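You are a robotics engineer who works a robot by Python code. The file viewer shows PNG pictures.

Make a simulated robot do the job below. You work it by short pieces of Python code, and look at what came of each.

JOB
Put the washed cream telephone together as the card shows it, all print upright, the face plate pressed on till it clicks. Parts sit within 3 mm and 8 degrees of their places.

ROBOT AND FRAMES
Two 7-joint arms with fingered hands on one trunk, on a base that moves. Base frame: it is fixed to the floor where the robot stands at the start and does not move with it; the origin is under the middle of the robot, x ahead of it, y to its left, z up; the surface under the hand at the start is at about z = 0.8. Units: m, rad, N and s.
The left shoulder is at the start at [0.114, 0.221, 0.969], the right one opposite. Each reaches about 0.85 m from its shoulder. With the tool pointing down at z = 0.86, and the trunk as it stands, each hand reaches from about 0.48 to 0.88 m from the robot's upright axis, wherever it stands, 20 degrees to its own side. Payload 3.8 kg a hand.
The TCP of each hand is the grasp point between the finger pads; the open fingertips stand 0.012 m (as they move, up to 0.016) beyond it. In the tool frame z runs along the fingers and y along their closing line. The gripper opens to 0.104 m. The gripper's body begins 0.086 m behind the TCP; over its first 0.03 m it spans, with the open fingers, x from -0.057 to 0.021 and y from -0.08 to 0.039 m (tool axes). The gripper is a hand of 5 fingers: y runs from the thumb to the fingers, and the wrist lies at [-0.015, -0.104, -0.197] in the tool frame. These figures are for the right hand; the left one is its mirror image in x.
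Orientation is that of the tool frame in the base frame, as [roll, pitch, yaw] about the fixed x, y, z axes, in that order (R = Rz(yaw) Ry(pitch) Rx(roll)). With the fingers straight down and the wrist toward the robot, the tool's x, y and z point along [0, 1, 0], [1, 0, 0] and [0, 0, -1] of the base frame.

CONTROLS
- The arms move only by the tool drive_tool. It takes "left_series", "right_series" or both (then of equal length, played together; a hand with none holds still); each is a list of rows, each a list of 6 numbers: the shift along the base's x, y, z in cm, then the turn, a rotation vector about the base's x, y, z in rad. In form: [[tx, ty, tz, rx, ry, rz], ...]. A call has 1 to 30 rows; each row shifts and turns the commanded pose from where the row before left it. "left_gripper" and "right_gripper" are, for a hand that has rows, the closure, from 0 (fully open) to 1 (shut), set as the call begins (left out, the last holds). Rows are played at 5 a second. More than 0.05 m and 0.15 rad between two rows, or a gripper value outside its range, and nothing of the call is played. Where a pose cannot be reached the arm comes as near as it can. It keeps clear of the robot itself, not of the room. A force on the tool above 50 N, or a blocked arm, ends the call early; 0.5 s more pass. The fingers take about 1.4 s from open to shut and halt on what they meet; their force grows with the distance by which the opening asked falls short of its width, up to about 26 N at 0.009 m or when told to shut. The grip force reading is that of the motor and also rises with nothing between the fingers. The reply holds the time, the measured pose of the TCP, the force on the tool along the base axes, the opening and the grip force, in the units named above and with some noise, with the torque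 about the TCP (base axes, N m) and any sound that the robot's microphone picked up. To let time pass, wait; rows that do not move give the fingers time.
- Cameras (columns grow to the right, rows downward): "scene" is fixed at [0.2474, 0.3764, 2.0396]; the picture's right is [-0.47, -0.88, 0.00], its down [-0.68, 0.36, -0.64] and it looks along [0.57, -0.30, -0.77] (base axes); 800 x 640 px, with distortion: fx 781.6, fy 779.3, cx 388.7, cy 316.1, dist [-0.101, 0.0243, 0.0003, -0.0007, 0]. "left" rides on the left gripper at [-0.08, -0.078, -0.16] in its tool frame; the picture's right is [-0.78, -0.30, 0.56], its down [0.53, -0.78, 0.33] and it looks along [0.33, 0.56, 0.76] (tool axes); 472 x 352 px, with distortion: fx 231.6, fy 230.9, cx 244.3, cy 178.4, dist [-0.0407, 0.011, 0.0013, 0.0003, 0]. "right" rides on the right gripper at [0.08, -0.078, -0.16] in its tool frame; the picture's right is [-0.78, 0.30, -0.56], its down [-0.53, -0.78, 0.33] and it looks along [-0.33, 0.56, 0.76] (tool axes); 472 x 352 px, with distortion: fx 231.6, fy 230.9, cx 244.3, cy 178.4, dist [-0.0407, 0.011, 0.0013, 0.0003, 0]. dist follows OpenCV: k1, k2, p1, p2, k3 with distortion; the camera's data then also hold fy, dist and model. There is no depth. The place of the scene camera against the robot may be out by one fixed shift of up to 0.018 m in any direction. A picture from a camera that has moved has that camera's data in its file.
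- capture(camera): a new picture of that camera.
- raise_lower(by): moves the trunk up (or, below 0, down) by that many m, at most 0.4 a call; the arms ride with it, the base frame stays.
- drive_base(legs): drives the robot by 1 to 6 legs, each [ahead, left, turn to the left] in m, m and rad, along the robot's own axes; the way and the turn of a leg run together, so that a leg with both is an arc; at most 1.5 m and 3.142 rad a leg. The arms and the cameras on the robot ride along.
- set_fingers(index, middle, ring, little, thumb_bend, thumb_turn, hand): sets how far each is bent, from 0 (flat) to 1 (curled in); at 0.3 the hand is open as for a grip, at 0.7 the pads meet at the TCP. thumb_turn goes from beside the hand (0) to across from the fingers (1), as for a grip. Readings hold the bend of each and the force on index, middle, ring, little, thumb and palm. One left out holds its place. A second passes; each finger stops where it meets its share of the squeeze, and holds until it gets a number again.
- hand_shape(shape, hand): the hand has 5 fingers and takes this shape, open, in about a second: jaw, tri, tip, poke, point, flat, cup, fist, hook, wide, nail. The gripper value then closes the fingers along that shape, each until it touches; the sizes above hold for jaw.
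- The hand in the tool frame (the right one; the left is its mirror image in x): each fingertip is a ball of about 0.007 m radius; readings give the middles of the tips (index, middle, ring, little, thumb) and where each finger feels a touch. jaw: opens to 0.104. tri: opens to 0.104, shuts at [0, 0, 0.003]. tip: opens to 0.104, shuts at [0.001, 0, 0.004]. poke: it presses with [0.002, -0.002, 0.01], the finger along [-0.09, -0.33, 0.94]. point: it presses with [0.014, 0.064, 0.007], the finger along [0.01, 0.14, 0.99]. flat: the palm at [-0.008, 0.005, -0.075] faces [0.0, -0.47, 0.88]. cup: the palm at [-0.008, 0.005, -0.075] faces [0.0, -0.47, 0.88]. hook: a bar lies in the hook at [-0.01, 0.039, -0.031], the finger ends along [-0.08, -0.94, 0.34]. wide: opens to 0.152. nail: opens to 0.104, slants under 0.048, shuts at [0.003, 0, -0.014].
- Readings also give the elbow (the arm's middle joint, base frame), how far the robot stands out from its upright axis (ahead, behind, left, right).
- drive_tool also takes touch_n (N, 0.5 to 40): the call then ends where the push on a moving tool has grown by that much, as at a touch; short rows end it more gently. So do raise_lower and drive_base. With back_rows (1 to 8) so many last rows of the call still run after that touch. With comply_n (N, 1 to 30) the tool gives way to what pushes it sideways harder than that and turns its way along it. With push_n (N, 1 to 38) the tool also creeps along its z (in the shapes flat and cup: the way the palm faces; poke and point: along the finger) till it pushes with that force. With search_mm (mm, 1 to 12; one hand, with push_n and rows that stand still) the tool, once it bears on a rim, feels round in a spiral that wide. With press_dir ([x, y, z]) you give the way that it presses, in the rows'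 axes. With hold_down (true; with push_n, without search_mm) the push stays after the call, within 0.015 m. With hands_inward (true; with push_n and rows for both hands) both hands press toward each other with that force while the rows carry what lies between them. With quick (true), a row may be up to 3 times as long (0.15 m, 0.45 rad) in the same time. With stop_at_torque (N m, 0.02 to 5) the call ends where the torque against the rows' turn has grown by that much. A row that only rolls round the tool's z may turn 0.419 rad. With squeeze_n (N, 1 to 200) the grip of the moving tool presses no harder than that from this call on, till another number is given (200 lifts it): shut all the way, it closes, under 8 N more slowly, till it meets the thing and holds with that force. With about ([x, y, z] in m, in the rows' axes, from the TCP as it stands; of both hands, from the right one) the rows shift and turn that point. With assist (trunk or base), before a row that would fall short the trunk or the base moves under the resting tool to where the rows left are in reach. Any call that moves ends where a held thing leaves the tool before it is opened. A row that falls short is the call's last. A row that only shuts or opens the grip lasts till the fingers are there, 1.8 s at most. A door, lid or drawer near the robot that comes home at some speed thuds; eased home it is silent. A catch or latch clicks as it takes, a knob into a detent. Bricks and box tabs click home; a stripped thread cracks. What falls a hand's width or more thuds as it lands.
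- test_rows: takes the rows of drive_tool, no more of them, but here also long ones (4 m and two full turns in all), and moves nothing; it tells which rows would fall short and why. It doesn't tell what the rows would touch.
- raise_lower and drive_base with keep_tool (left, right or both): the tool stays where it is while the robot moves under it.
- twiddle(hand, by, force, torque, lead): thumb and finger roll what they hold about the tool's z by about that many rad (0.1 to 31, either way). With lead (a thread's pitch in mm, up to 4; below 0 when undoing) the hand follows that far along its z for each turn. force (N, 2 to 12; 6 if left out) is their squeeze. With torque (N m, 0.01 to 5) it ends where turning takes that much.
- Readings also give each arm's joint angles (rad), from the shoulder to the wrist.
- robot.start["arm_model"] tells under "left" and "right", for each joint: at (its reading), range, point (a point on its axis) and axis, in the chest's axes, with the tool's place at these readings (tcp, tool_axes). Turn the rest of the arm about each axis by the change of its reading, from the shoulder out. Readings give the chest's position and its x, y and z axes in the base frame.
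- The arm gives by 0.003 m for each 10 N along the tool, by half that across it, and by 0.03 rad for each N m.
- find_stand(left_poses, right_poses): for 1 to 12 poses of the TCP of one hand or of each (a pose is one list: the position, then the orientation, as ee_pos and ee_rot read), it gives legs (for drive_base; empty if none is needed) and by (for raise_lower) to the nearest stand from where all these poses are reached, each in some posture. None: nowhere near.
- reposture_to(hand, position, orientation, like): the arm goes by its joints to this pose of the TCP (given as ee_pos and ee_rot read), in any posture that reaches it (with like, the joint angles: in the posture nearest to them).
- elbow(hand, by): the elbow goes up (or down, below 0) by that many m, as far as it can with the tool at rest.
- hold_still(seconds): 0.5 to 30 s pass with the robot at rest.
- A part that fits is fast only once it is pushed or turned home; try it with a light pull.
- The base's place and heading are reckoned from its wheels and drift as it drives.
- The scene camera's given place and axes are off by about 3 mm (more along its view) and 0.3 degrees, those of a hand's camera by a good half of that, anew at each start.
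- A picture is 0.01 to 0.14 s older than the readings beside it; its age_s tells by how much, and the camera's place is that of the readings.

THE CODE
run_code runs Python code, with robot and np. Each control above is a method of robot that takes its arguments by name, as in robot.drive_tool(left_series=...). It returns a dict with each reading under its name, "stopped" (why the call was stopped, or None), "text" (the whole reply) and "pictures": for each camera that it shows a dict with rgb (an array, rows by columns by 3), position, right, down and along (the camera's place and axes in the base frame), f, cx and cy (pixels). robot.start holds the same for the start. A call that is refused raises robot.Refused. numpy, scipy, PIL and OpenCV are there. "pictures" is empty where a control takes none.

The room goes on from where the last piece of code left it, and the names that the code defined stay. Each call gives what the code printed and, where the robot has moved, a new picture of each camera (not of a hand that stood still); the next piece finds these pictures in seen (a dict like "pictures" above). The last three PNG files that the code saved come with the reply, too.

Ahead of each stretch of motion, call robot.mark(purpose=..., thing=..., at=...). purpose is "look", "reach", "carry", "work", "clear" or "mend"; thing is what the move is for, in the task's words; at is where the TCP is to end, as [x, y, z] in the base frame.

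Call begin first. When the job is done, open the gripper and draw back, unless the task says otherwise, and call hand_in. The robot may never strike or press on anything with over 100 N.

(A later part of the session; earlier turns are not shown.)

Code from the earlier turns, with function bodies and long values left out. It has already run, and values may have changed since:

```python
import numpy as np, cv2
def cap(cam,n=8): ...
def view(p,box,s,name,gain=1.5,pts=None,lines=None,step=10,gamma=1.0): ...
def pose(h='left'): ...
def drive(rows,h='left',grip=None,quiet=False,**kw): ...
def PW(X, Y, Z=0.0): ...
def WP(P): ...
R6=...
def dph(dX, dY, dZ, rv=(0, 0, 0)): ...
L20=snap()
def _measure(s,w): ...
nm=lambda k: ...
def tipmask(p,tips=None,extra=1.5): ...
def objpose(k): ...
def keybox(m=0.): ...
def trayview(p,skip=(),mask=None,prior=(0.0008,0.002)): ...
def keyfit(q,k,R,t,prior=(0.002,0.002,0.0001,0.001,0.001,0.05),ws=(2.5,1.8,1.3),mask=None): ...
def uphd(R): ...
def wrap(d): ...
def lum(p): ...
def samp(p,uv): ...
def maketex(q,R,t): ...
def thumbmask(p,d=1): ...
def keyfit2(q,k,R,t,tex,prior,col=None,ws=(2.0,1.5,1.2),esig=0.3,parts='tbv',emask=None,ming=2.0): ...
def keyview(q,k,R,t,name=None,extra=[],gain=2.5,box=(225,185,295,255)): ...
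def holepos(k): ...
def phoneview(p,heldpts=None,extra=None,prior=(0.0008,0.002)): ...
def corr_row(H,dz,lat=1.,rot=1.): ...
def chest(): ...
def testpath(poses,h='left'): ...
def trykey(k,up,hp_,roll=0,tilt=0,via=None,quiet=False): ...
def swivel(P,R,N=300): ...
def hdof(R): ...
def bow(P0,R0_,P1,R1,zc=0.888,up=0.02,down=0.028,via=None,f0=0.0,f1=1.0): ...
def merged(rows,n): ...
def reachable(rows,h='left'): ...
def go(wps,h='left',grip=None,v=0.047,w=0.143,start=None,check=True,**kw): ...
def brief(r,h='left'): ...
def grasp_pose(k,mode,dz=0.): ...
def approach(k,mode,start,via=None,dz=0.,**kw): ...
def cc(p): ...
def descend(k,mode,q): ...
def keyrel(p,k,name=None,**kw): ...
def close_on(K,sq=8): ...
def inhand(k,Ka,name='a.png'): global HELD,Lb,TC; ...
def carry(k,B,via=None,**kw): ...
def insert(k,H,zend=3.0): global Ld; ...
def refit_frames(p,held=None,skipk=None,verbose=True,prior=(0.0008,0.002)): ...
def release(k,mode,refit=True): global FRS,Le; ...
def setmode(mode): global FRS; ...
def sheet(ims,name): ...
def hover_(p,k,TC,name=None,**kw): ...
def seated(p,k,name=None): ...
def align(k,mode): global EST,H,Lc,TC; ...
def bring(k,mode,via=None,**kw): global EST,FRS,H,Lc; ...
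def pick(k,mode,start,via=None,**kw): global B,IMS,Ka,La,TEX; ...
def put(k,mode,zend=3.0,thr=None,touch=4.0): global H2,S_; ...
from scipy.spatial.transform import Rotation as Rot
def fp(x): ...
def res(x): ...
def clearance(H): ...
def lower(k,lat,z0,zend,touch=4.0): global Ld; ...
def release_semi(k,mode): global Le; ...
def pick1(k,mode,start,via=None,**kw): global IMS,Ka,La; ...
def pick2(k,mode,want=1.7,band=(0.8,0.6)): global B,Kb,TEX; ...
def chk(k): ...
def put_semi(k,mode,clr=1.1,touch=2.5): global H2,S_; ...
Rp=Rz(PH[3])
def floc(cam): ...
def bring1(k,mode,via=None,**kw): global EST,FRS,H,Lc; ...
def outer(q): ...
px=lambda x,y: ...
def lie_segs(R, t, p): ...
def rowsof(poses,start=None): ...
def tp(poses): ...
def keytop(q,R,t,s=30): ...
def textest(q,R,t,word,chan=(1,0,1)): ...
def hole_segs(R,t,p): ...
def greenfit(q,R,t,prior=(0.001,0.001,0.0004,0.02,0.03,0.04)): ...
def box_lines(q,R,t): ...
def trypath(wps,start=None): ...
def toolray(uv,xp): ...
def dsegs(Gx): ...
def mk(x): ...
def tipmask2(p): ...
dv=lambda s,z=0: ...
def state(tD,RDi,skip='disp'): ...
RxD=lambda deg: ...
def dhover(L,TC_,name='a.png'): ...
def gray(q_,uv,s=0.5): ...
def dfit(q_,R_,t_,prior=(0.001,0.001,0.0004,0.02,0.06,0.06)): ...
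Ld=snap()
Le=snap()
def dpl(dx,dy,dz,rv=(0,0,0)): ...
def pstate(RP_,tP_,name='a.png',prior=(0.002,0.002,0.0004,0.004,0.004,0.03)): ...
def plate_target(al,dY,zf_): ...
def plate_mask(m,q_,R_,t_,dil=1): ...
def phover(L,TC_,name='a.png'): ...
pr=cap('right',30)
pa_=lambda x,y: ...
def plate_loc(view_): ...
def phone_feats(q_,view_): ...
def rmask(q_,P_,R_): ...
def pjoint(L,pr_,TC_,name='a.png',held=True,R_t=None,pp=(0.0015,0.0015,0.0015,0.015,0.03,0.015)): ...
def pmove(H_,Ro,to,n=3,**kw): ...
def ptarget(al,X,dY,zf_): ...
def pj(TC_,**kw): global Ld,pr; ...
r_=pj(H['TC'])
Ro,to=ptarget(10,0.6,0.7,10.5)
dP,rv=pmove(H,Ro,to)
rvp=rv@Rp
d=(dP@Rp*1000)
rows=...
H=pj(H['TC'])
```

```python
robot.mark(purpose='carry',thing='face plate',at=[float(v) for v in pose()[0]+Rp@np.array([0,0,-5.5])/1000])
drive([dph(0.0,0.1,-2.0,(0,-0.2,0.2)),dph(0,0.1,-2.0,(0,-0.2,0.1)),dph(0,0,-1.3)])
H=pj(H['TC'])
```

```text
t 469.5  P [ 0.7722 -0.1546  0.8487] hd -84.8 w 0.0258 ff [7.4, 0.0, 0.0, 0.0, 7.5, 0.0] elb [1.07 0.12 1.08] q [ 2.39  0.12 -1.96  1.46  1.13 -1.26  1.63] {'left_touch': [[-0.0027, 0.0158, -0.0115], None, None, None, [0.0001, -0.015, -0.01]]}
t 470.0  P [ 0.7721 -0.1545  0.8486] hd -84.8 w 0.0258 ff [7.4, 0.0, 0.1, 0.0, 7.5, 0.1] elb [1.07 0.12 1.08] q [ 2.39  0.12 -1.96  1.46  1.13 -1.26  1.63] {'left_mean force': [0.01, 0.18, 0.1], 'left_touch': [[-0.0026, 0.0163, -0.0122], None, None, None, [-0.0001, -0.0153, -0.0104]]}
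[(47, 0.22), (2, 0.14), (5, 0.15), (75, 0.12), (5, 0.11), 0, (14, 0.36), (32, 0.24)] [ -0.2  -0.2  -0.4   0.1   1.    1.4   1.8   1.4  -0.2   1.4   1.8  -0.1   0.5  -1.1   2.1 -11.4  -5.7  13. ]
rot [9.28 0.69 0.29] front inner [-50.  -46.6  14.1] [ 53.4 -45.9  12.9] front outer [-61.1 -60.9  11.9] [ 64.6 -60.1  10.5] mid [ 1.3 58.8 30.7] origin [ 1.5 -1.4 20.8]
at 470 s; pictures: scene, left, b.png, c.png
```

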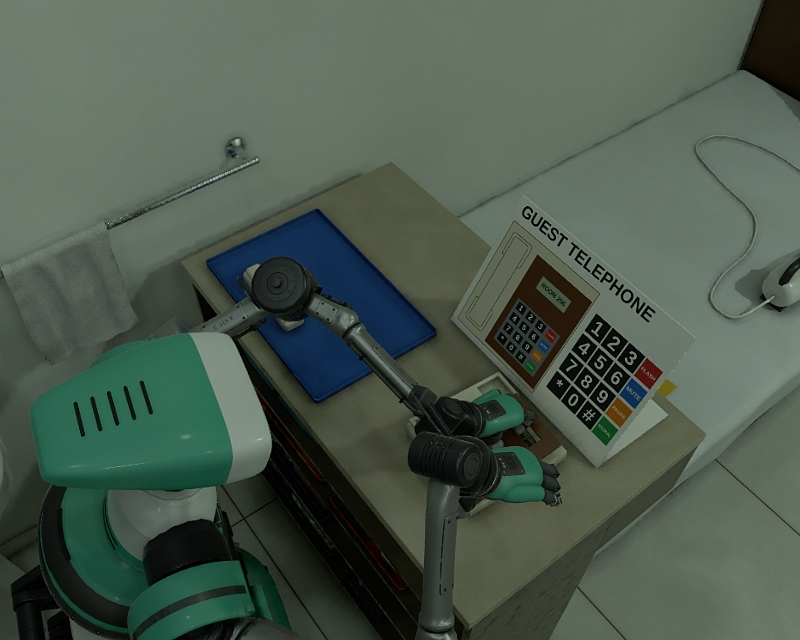

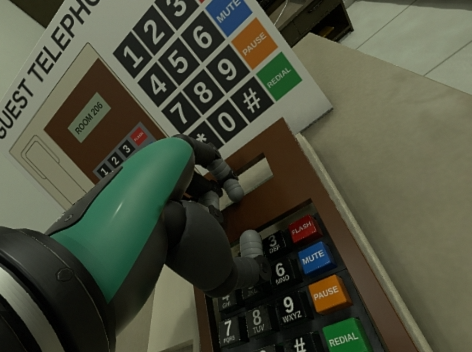

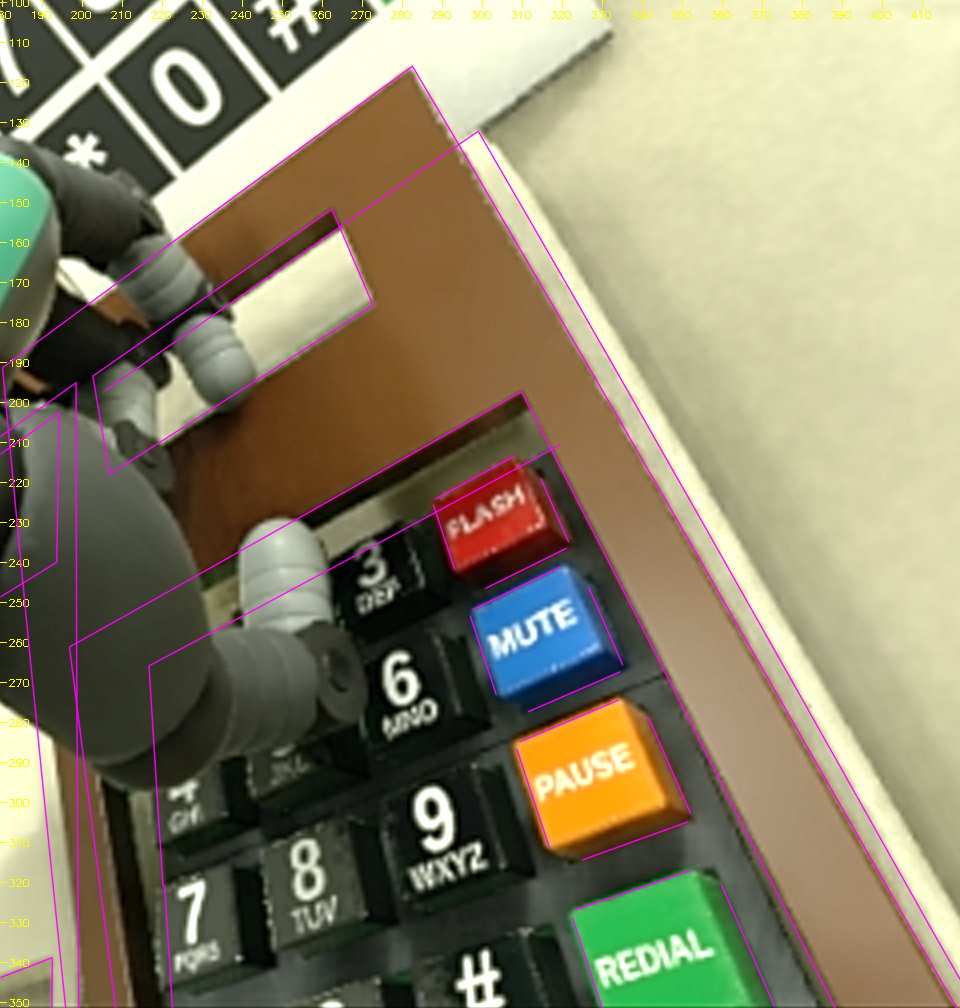

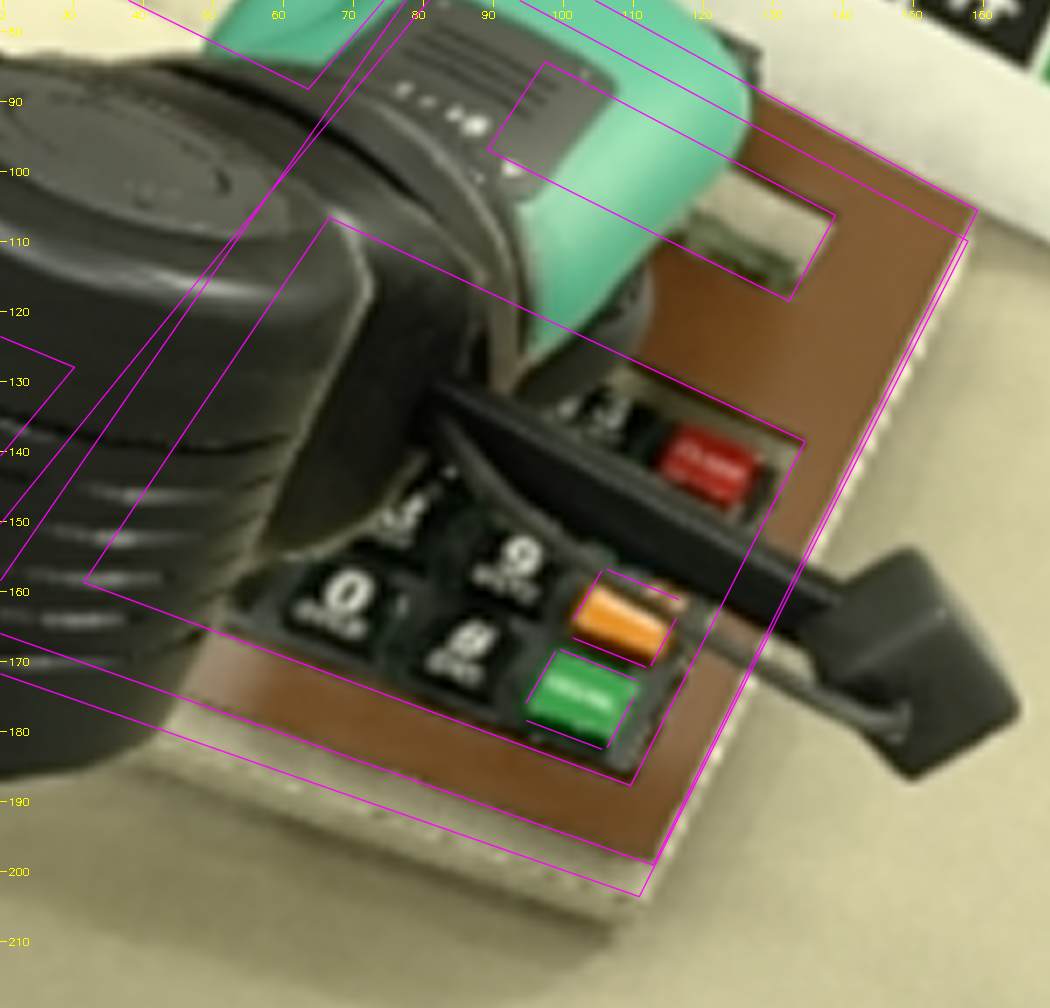

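```python
for i in range(2):
    pl_=cap('left',12); pr=cap('right',20)
    Hh=pjoint(pl_,pr,H['TC'],name='z.png')
view(pr,(70,140,140,215),14,'c.png',1.6)
view(pl_,(180,270,400,352),6,'b.png',2.2)
import os; print(sorted(os.listdir('.'))[:80])
```

```text
Traceback (most recent call last):
  File "code151", line 3, in <module>
    Hh=pjoint(pl_,pr,H['TC'],name='z.png')
  File "code142", line 26, in pjoint
    L['mask']=tipmask2(L);ql=cc(L);qr_=cc(pr_);x=np.zeros(18);prior=np.r_[[0.001]*3,[0.002]*3,[0.002]*3,[0.005]*3,pp];g=np.array([0,0.061,0.005])
              ~~~~~~~~^^^
  File "code118", line 6, in tipmask2
    m=p['mask'].copy();tips=np.array(p['tips'])
      ~^^^^^^^^
KeyError: 'mask'
at 470 s; pictures: none, as the robot has not moved
```

```python
for i in range(2):
    pl_=cap('left',12); pl_['mask']=Ld['mask']; pl_['tips']=Ld['tips']; pr=cap('right',20)
    Hh=pjoint(pl_,pr,H['TC'],name='z.png')
view(pr,(70,140,140,215),14,'c.png',1.6)
view(pl_,(180,270,400,352),6,'b.png',2.2)
import os; print(sorted(os.listdir('.'))[:80])
```

```text
[(47, 0.22), (2, 0.17), (5, 0.13), (76, 0.12), (5, 0.11), 0, (14, 0.39), (32, 0.22)] [-0.3  0.4 -0.8  0.4  1.   1.2  1.9  1.5 -0.2  1.4  2.  -0.1  0.  -0.2  0.3 -2.5 -1.1  0.3]
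rot [9.1  0.63 0.31] front inner [-49.9 -46.9  14.6] [ 53.5 -46.2  13.5] front outer [-61.  -61.2  12.4] [ 64.7 -60.5  11.1] mid [ 1.3 58.5 30.9] origin [ 1.6 -1.7 21.3]
[(47, 0.21), (2, 0.16), (5, 0.13), (75, 0.12), (5, 0.08), 0, (14, 0.36), (33, 0.29)] [-0.3  0.4 -0.8  0.4  0.9  1.2  1.9  1.5 -0.3  1.3  1.9 -0.2  0.1 -0.2  0.2 -2.  -2.6  0.2]
rot [9.12 0.54 0.29] front inner [-49.9 -46.8  14.4] [ 53.5 -46.2  13.4] front outer [-61.  -61.1  12.2] [ 64.7 -60.4  11. ] mid [ 1.3 58.6 30.8] origin [ 1.6 -1.7 21.1]
['.link', '.mark', '.new', '.shown', 'a.png', 'b.png', 'c.png', 'now.json', 'pics', 'printed.txt', 'z.png']
at 470 s; pictures: c.png, b.png
```

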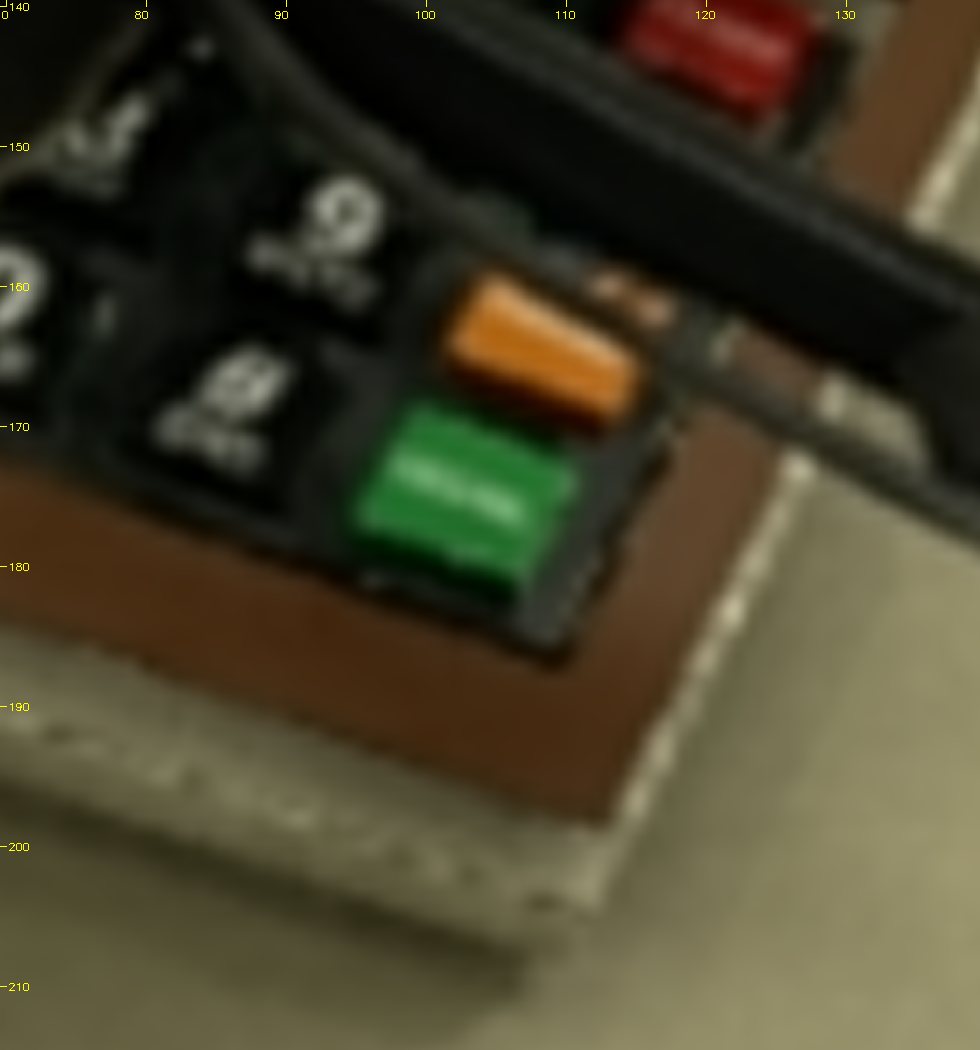

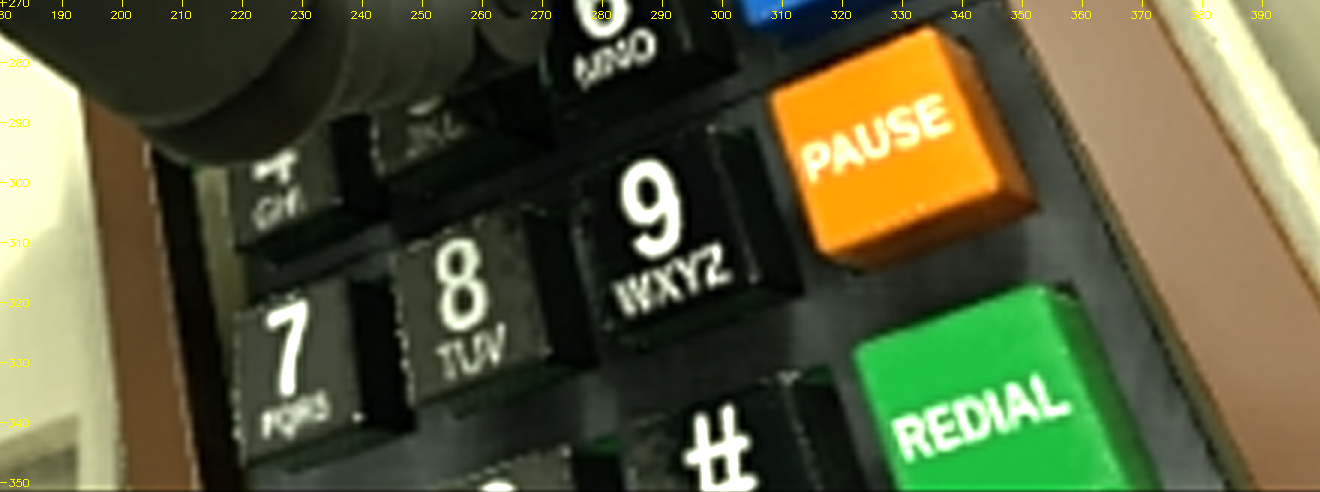

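```python
robot.mark(purpose='carry',thing='face plate',at=[float(v) for v in pose()[0]+Rp@np.array([-0.7,1.2,0])/1000])
drive([dph(-0.3,0.6,0,(0,0,-0.35)),dph(-0.4,0.6,0,(0,0,-0.35))])
H=pj(H['TC'])
```

```text
t 470.7  P [ 0.7729 -0.1559  0.8481] hd -85.4 w 0.0254 ff [7.3, 0.0, 0.0, 0.0, 7.9, 0.0] elb [1.07 0.11 1.08] q [ 2.39  0.12 -1.96  1.46  1.13 -1.25  1.62] {'left_touch': [[-0.0026, 0.0158, -0.0116], None, None, None, [0.0005, -0.0154, -0.01]]}
t 471.3  P [ 0.7729 -0.1558  0.8481] hd -85.4 w 0.0254 ff [7.3, 0.0, 0.0, 0.0, 7.9, 0.1] elb [1.07 0.11 1.08] q [ 2.39  0.12 -1.96  1.46  1.13 -1.25  1.62] {'left_mean force': [-0.44, -0.35, -0.02], 'left_touch': [[-0.001, 0.0161, -0.0121], None, None, None, [-0.0009, -0.0153, -0.0096]]}
[(49, 0.21), (3, 0.17), (3, 0.19), (74, 0.11), (6, 0.11), 0, (14, 0.34), (33, 0.23)] [-0.2 -0.6  0.4 -0.4  1.   1.1  1.5  1.2 -0.3  1.8  1.5 -0.4  0.2 -0.1 -0.  -6.8 -3.6  5.8]
rot [8.87 0.38 0.08] front inner [-50.6 -45.   13.7] [ 52.8 -44.8  13. ] front outer [-61.7 -59.3  11.6] [ 64.  -59.1  10.7] mid [ 1.  60.2 29.8] origin [ 1.1 -0.  20.4]
at 471 s; pictures: scene, b.png, c.png
```

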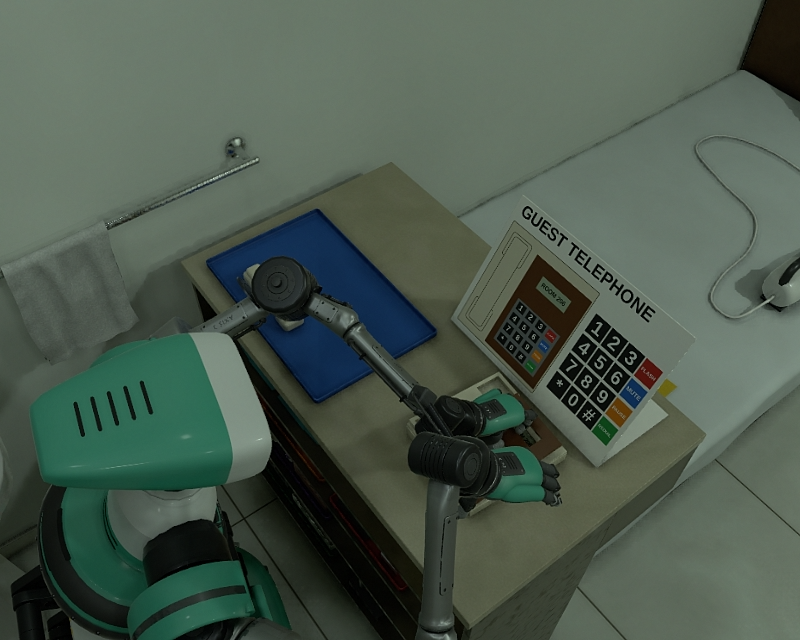

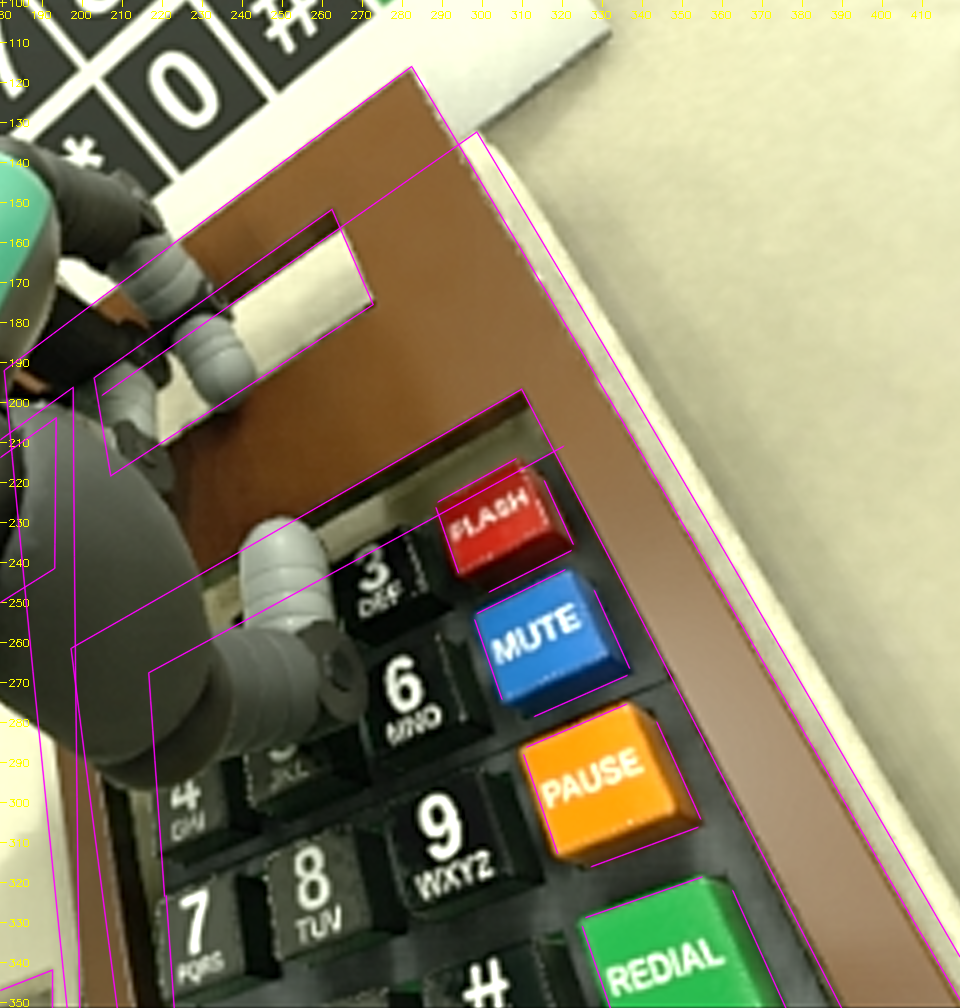

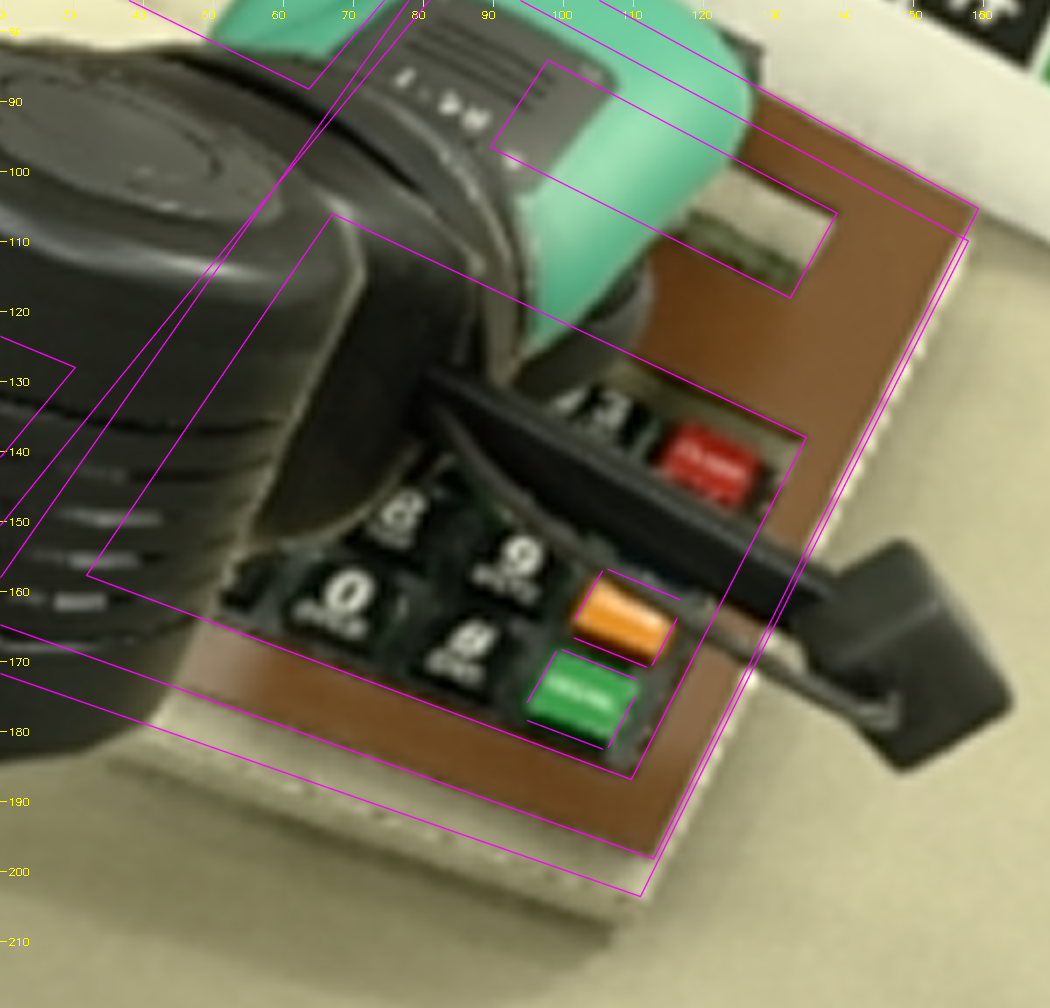

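```python
print(len(os.listdir('pics')), sorted(os.listdir('pics'))[-10:])
c_=[]
def isp(v): return isinstance(v,dict) and 'rgb' in v and 'position' in v
for k,v in list(globals().items()):
    if isp(v): c_.append((k,v))
    elif isinstance(v,dict):
        for k2,v2 in v.items():
            if isp(v2): c_.append((k+'['+repr(k2)+']',v2))
    elif isinstance(v,list):
        for i,v2 in enumerate(v[:60]):
            if isp(v2): c_.append((k+'[%d]'%i,v2))
for k,v in c_:
    w=WP(np.array(v['position']))
    if np.linalg.norm(w[:2])<350: print(k,v['rgb'].shape[:2],np.round(w,0),np.round(np.array(v['along'])@Rp,2))
```

```text
6020 ['995_left.json', '995_left.png', '996_left.json', '996_left.png', '997_left.json', '997_left.png', '998_left.json', '998_left.png', '999_left.json', '999_left.png']
seen['right'] (352, 472) [  66. -169.  411.] [ 0.42  0.49 -0.76]
seen['left'] (352, 472) [ 79. -50. 158.] [-0.34  0.72 -0.6 ]
pics['right'] (352, 472) [308.  38. 410.] [-0.53  0.37 -0.76]
v['p'] (352, 472) [ 81. -67. 180.] [-0.34  0.6  -0.72]
L1 (352, 472) [ 133. -151.  405.] [-0.24  0.6  -0.76]
L2 (352, 472) [-191. -142.  406.] [-0.24  0.6  -0.76]
R2 (352, 472) [  67. -171.  410.] [ 0.42  0.5  -0.76]
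L2c (352, 472) [-191. -141.  406.] [-0.24  0.6  -0.76]
R6 (352, 472) [  67. -171.  410.] [ 0.42  0.5  -0.76]
L8 (352, 472) [ 66. -95. 196.] [-0.32  0.58 -0.75]
L10 (352, 472) [ 81. -67. 180.] [-0.34  0.6  -0.72]
R10 (352, 472) [  67. -171.  410.] [ 0.42  0.5  -0.76]
q10 (352, 472) [ 80. -66. 180.] [-0.34  0.6  -0.73]
L11 (352, 472) [ 81. -65. 172.] [-0.34  0.6  -0.72]
L12 (352, 472) [ 82. -65. 172.] [-0.34  0.6  -0.72]
_ps[5] (352, 472) [ 81. -67. 180.] [-0.34  0.6  -0.72]
_ps[6] (352, 472) [ 81. -65. 172.] [-0.34  0.6  -0.72]
_ps[7] (352, 472) [ 82. -65. 172.] [-0.34  0.6  -0.72]
L13 (352, 472) [ 82. -60. 173.] [-0.34  0.6  -0.72]
L16 (352, 472) [  80. -118.  179.] [-0.33  0.64 -0.69]
L17 (352, 472) [  79. -115.  172.] [-0.33  0.64 -0.69]
L18 (352, 472) [  79. -121.  171.] [-0.34  0.65 -0.68]
L19 (352, 472) [  78. -119.  172.] [-0.34  0.65 -0.68]
L20 (352, 472) [  68. -119.  204.] [-0.34  0.65 -0.68]
Lc (352, 472) [ 73. -52. 179.] [-0.31  0.7  -0.65]
H['q'] (352, 472) [ 78. -50. 157.] [-0.34  0.72 -0.6 ]
H['qr'] (352, 472) [  69. -172.  410.] [ 0.42  0.49 -0.76]
Ld (352, 472) [ 79. -50. 158.] [-0.34  0.72 -0.6 ]
H2['q'] (352, 472) [ 80.  29. 166.] [-0.35  0.48 -0.81]
Le (352, 472) [ 82.  31. 181.] [-0.35  0.48 -0.8 ]
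S_['q'] (352, 472) [ 119. -126.  187.] [-0.36  0.62 -0.7 ]
Hp['q'] (352, 472) [ 118. -114.  188.] [-0.36  0.58 -0.73]
H8['q'] (352, 472) [ 66. -94. 195.] [-0.32  0.58 -0.75]
L_or (352, 472) [121. -96. 193.] [-0.35  0.6  -0.73]
L_plate (352, 472) [-259.  -13.  191.] [-0.45 -0.47 -0.76]
q_ (352, 472) [ 80.  31. 179.] [-0.35  0.48 -0.8 ]
pr (352, 472) [  66. -169.  411.] [ 0.42  0.49 -0.76]
H_['q'] (352, 472) [ 72.  39. 179.] [-0.32  0.42 -0.85]
qe (352, 472) [ 80.  31. 179.] [-0.35  0.48 -0.8 ]
H3['q'] (352, 472) [ 80.  31. 179.] [-0.35  0.48 -0.8 ]
qr (352, 472) [  67. -171.  409.] [ 0.42  0.49 -0.76]
r_['q'] (352, 472) [ 77. -51. 157.] [-0.34  0.72 -0.6 ]
r_['qr'] (352, 472) [  69. -171.  409.] [ 0.42  0.49 -0.76]
pl_ (352, 472) [ 81. -50. 159.] [-0.35  0.72 -0.6 ]
Hh['q'] (352, 472) [ 79. -50. 158.] [-0.35  0.72 -0.6 ]
Hh['qr'] (352, 472) [  69. -172.  410.] [ 0.42  0.49 -0.76]
at 471 s; pictures: none, as the robot has not moved
```

```python
segs=[(PW(65,-66,5.75),PW(65,142,5.75)),(PW(-65,-66,5.75),PW(65,-66,5.75))]
view(L20,(150,90,420,352),4,'a.png',1.3)
view(Le,(150,100,440,352),4,'b.png',1.3)
view(R6,(0,70,180,230),7,'c.png',1.3)
```

```text
at 471 s; pictures: a.png, b.png, c.png
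```

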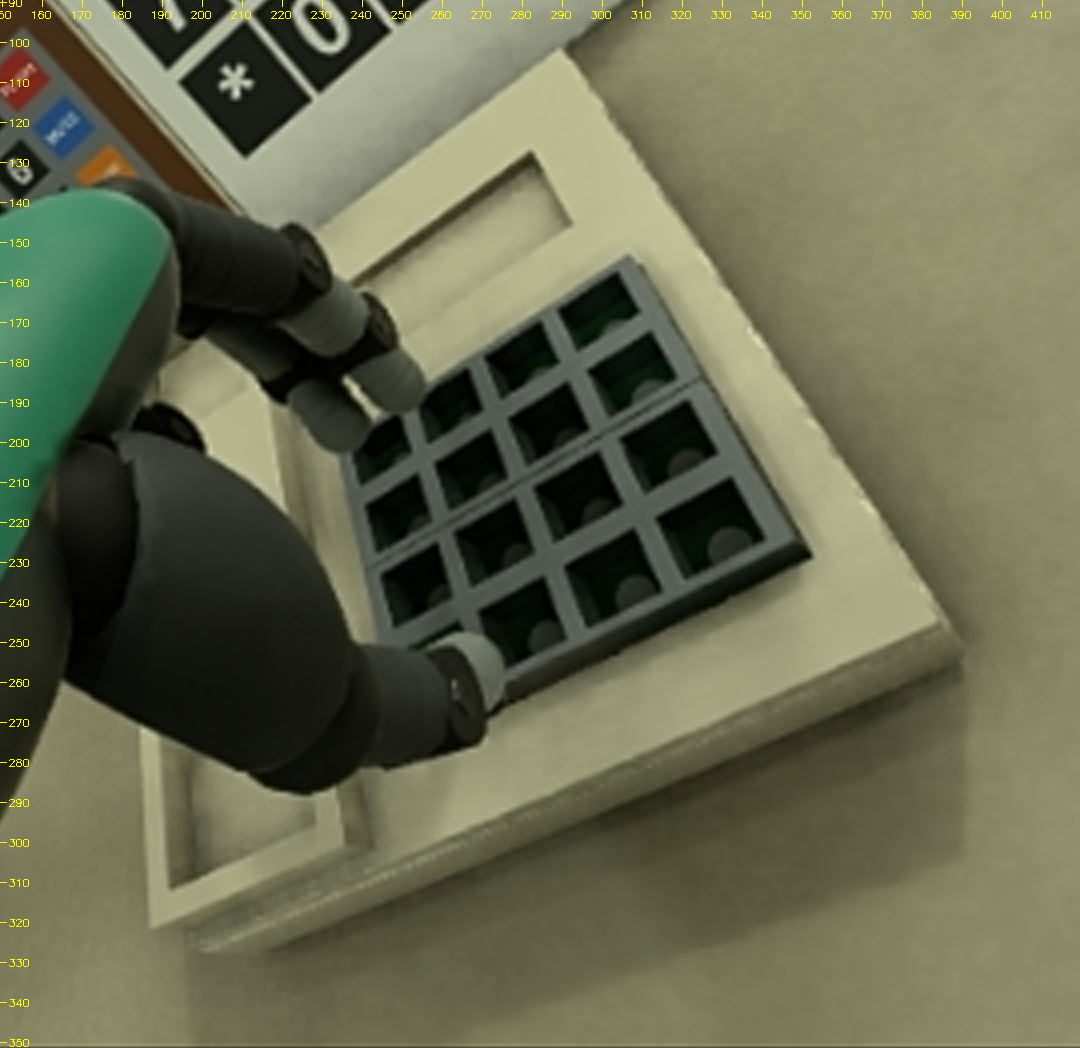

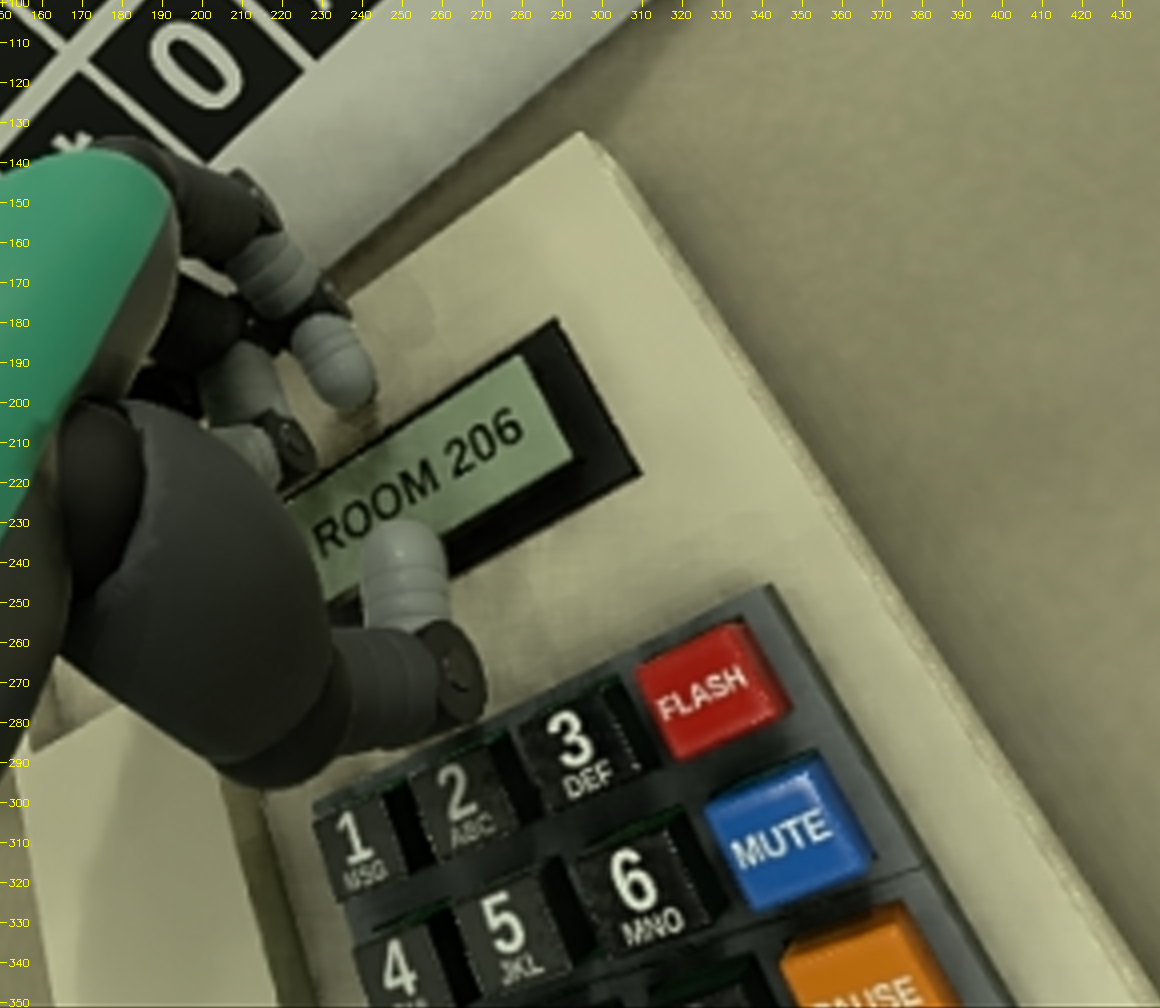

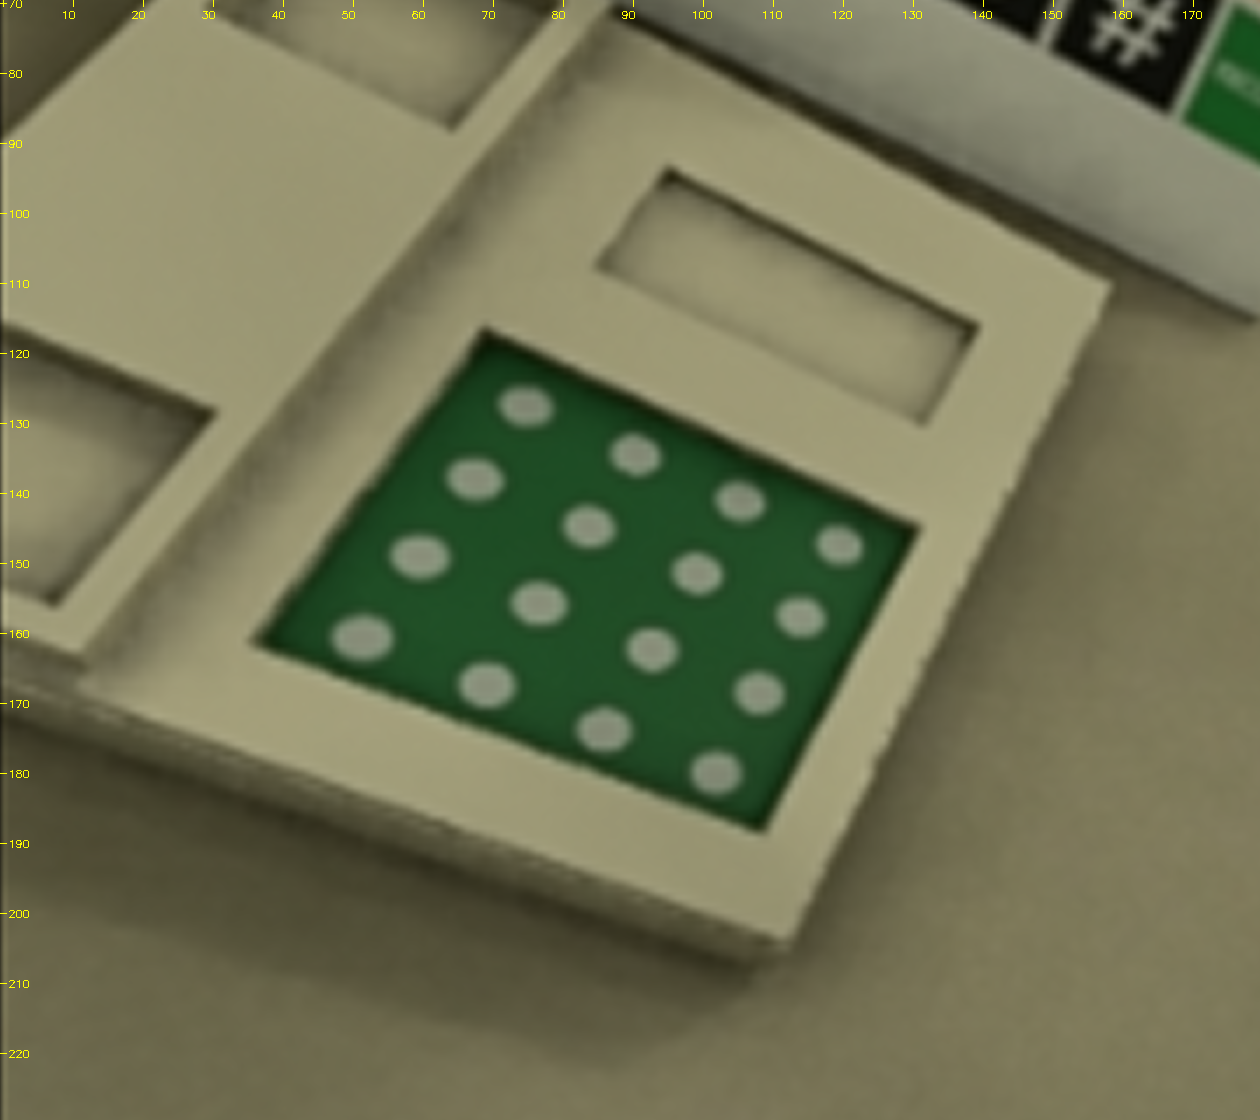

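```python
def relcam(H_):
    q=H_['q'];Rc=np.array([q['right'],q['down'],q['along']]).T
    return Rc.T@H_['R'],Rc.T@(H_['t']-np.array(q['position']))
H471=H
robot.mark(purpose='carry',thing='face plate',at=[float(v) for v in pose()[0]+Rp@np.array([-0.7,0.3,0])/1000])
drive([dph(-0.4,0.15,0,(0,0,-0.15)),dph(-0.4,0.15,0,(0,0,-0.15))])
H=pj(H['TC'])
for h_ in (r_,H471,H):
    Ra,ta=relcam(h_);Rb,tb=relcam(H471)
    print(np.degrees(Rot.from_matrix(Rb.T@Ra).as_rotvec()).round(2),(Rb.T@(ta-tb)*1000).round(1))
```

```text
t 471.9  P [ 0.7742 -0.1573  0.8486] hd -85.4 w 0.0254 ff [7.3, 0.0, 0.0, 0.0, 8.1, 0.1] elb [1.08 0.11 1.08] q [ 2.39  0.13 -1.96  1.45  1.13 -1.25  1.62] {'left_touch': [[-0.0018, 0.0163, -0.0115], None, None, None, [-0.0007, -0.0155, -0.0097]]}
t 472.5  P [ 0.7743 -0.1575  0.8487] hd -85.4 w 0.0254 ff [7.3, 0.1, 0.1, 0.0, 8.0, 0.0] elb [1.08 0.11 1.08] q [ 2.39  0.13 -1.96  1.46  1.13 -1.25  1.62] {'left_mean force': [-0.21, 0.26, -0.44], 'left_touch': [[-0.002, 0.0163, -0.0111], None, None, None, [-0.0002, -0.0159, -0.0087]]}
[(45, 0.29), (2, 0.36), (4, 0.03), (77, 0.13), (6, 0.21), 0, (12, 0.24), (34, 0.16)] [ 0.2 -0.1 -0.4 -0.4  0.1  0.8  1.1  1.2  0.1  1.1  1.6  0.1 -0.1  0.  -0.2 -1.5 13.5  0.5]
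rot [8.79 1.16 0.11] front inner [-51.9 -44.   14.8] [ 51.5 -43.6  12.8] front outer [-63.  -58.3  12.8] [ 62.7 -57.9  10.3] mid [-0.2 61.4 30.1] origin [-0.2  1.1 20.7]
[ 0.84 -1.25 -0.38] [-0.8  1.3 -2.7]
[0. 0. 0.] [0. 0. 0.]
[-0.09  0.77  0.03] [-0.1  0.  -0.1]
at 473 s; pictures: scene, b.png, c.png
```

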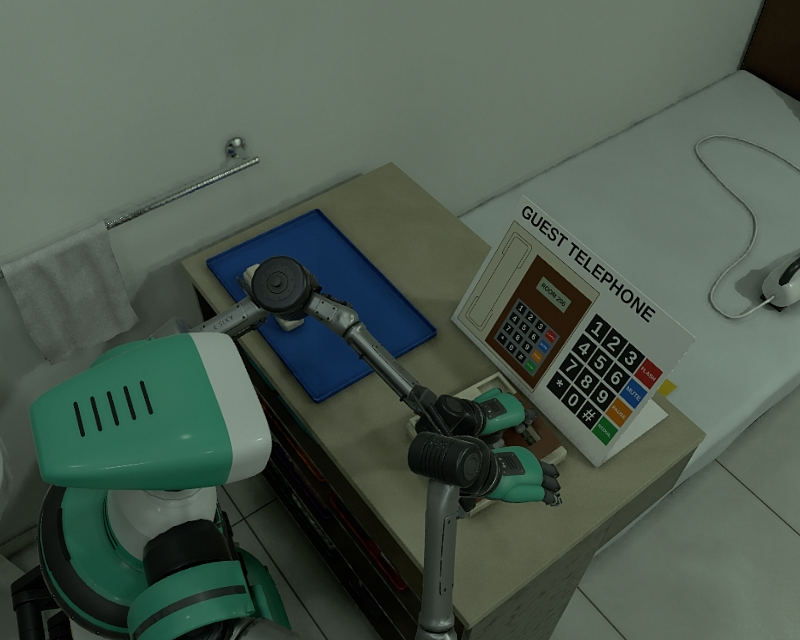

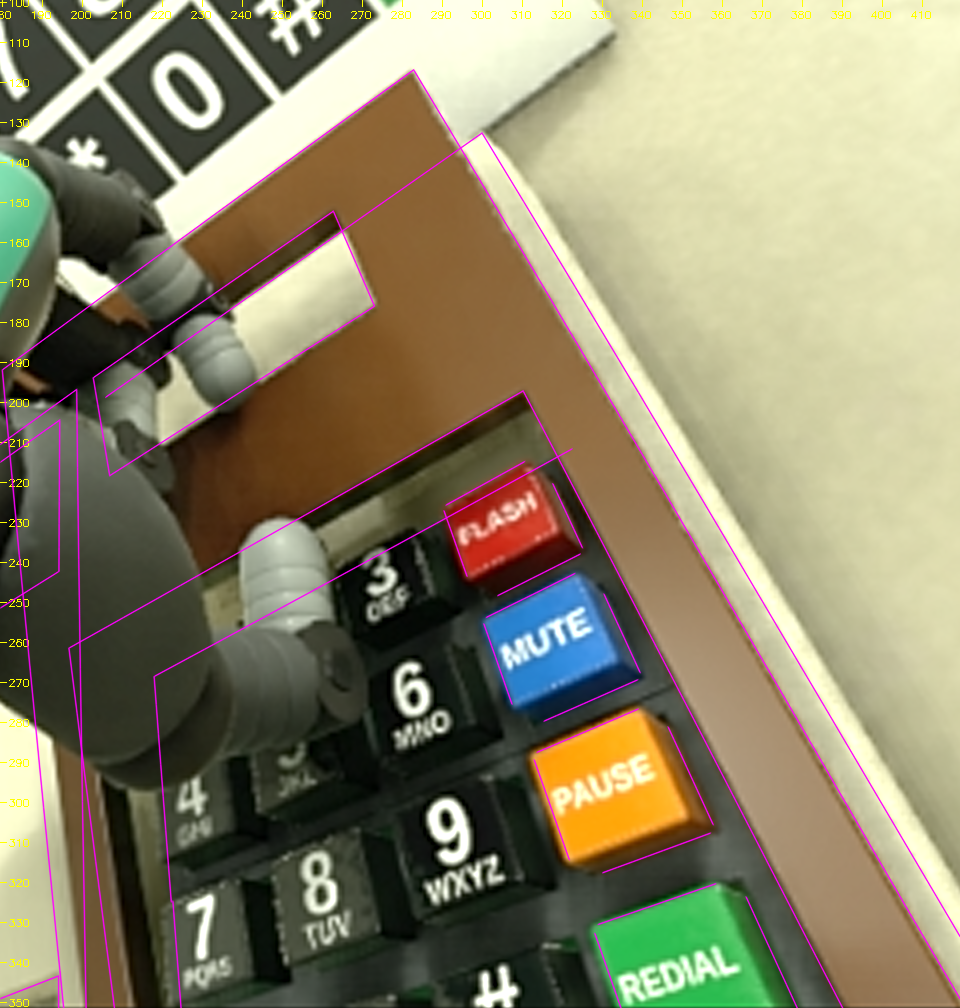

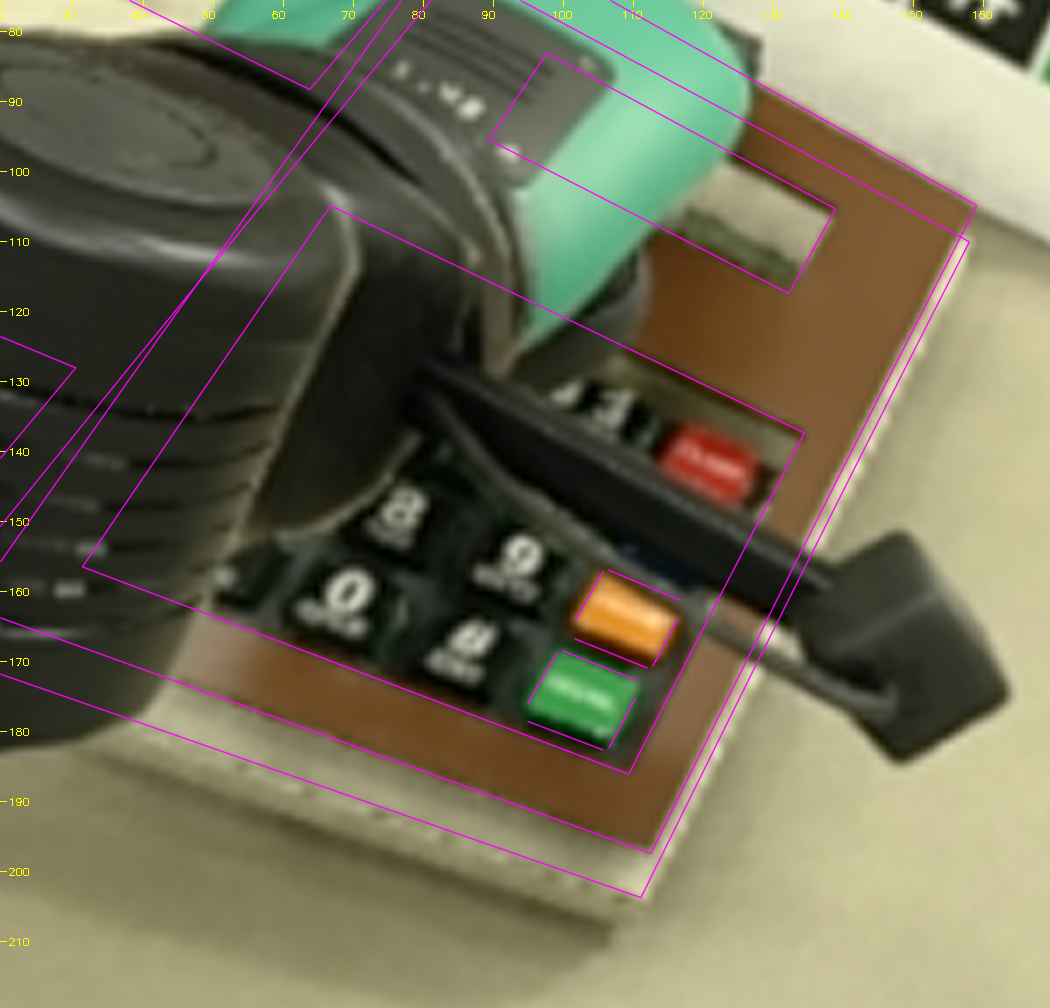

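```python
robot.mark(purpose='carry',thing='face plate',at=[float(v) for v in pose()[0]+Rp@np.array([0.3,-1.4,1.2])/1000])
drive([dph(0.3,-1.0,0.6,(0.6,-0.5,0)),dph(0,-0.4,0.5,(1.1,0,0)),dph(0,0,0.2,(1.0,0,0))])
Hprev=H
H=pj(H['TC'])
Ra,ta=relcam(H);Rb,tb=relcam(Hprev)
print(np.degrees(Rot.from_matrix(Rb.T@Ra).as_rotvec()).round(2),(Rb.T@(ta-tb)*1000).round(1))
```

```text
t 474.6  P [ 0.7736 -0.156   0.8491] hd -85.3 w 0.0255 ff [6.5, 0.0, 0.1, 0.0, 8.9, 0.0] elb [1.07 0.12 1.09] q [ 2.4   0.13 -1.99  1.5   1.08 -1.24  1.69] {'left_touch': [[-0.0019, 0.0169, -0.0107], None, None, None, [0.0001, -0.0144, -0.0093]]}
t 475.1  P [ 0.7736 -0.1562  0.8491] hd -85.5 w 0.0258 ff [8.4, 0.0, 0.0, 0.0, 10.3, 0.0] elb [1.07 0.12 1.09] q [ 2.41  0.13 -1.99  1.5   1.08 -1.24  1.69] {'left_mean force': [-0.37, 0.05, 1.35], 'left_touch': [[-0.0009, 0.0165, -0.0094], None, None, None, [0.0009, -0.015, -0.0085]]}
[(42, 0.31), (1, 0.44), (10, 0.28), (78, 0.12), (3, 0.09), 0, (16, 0.13), (30, 0.13)] [ -0.6  -0.3   0.2  -0.3   0.4   0.    0.5   1.2   0.    1.1   1.1  -0.   -0.1   0.4  -0.6 -32.4   4.8  -2.2]
rot [ 9.98  0.88 -0.09] front inner [-52.7 -44.7  13.2] [ 50.7 -44.7  11.6] front outer [-63.9 -58.9  10.9] [ 61.8 -58.9   8.9] mid [-0.7 60.1 30.9] origin [-0.8  0.  20.3]
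[-1.85  0.27 -0.13] [-0.3  0.3  1.3]
at 475 s; pictures: scene, left, b.png, c.png
```

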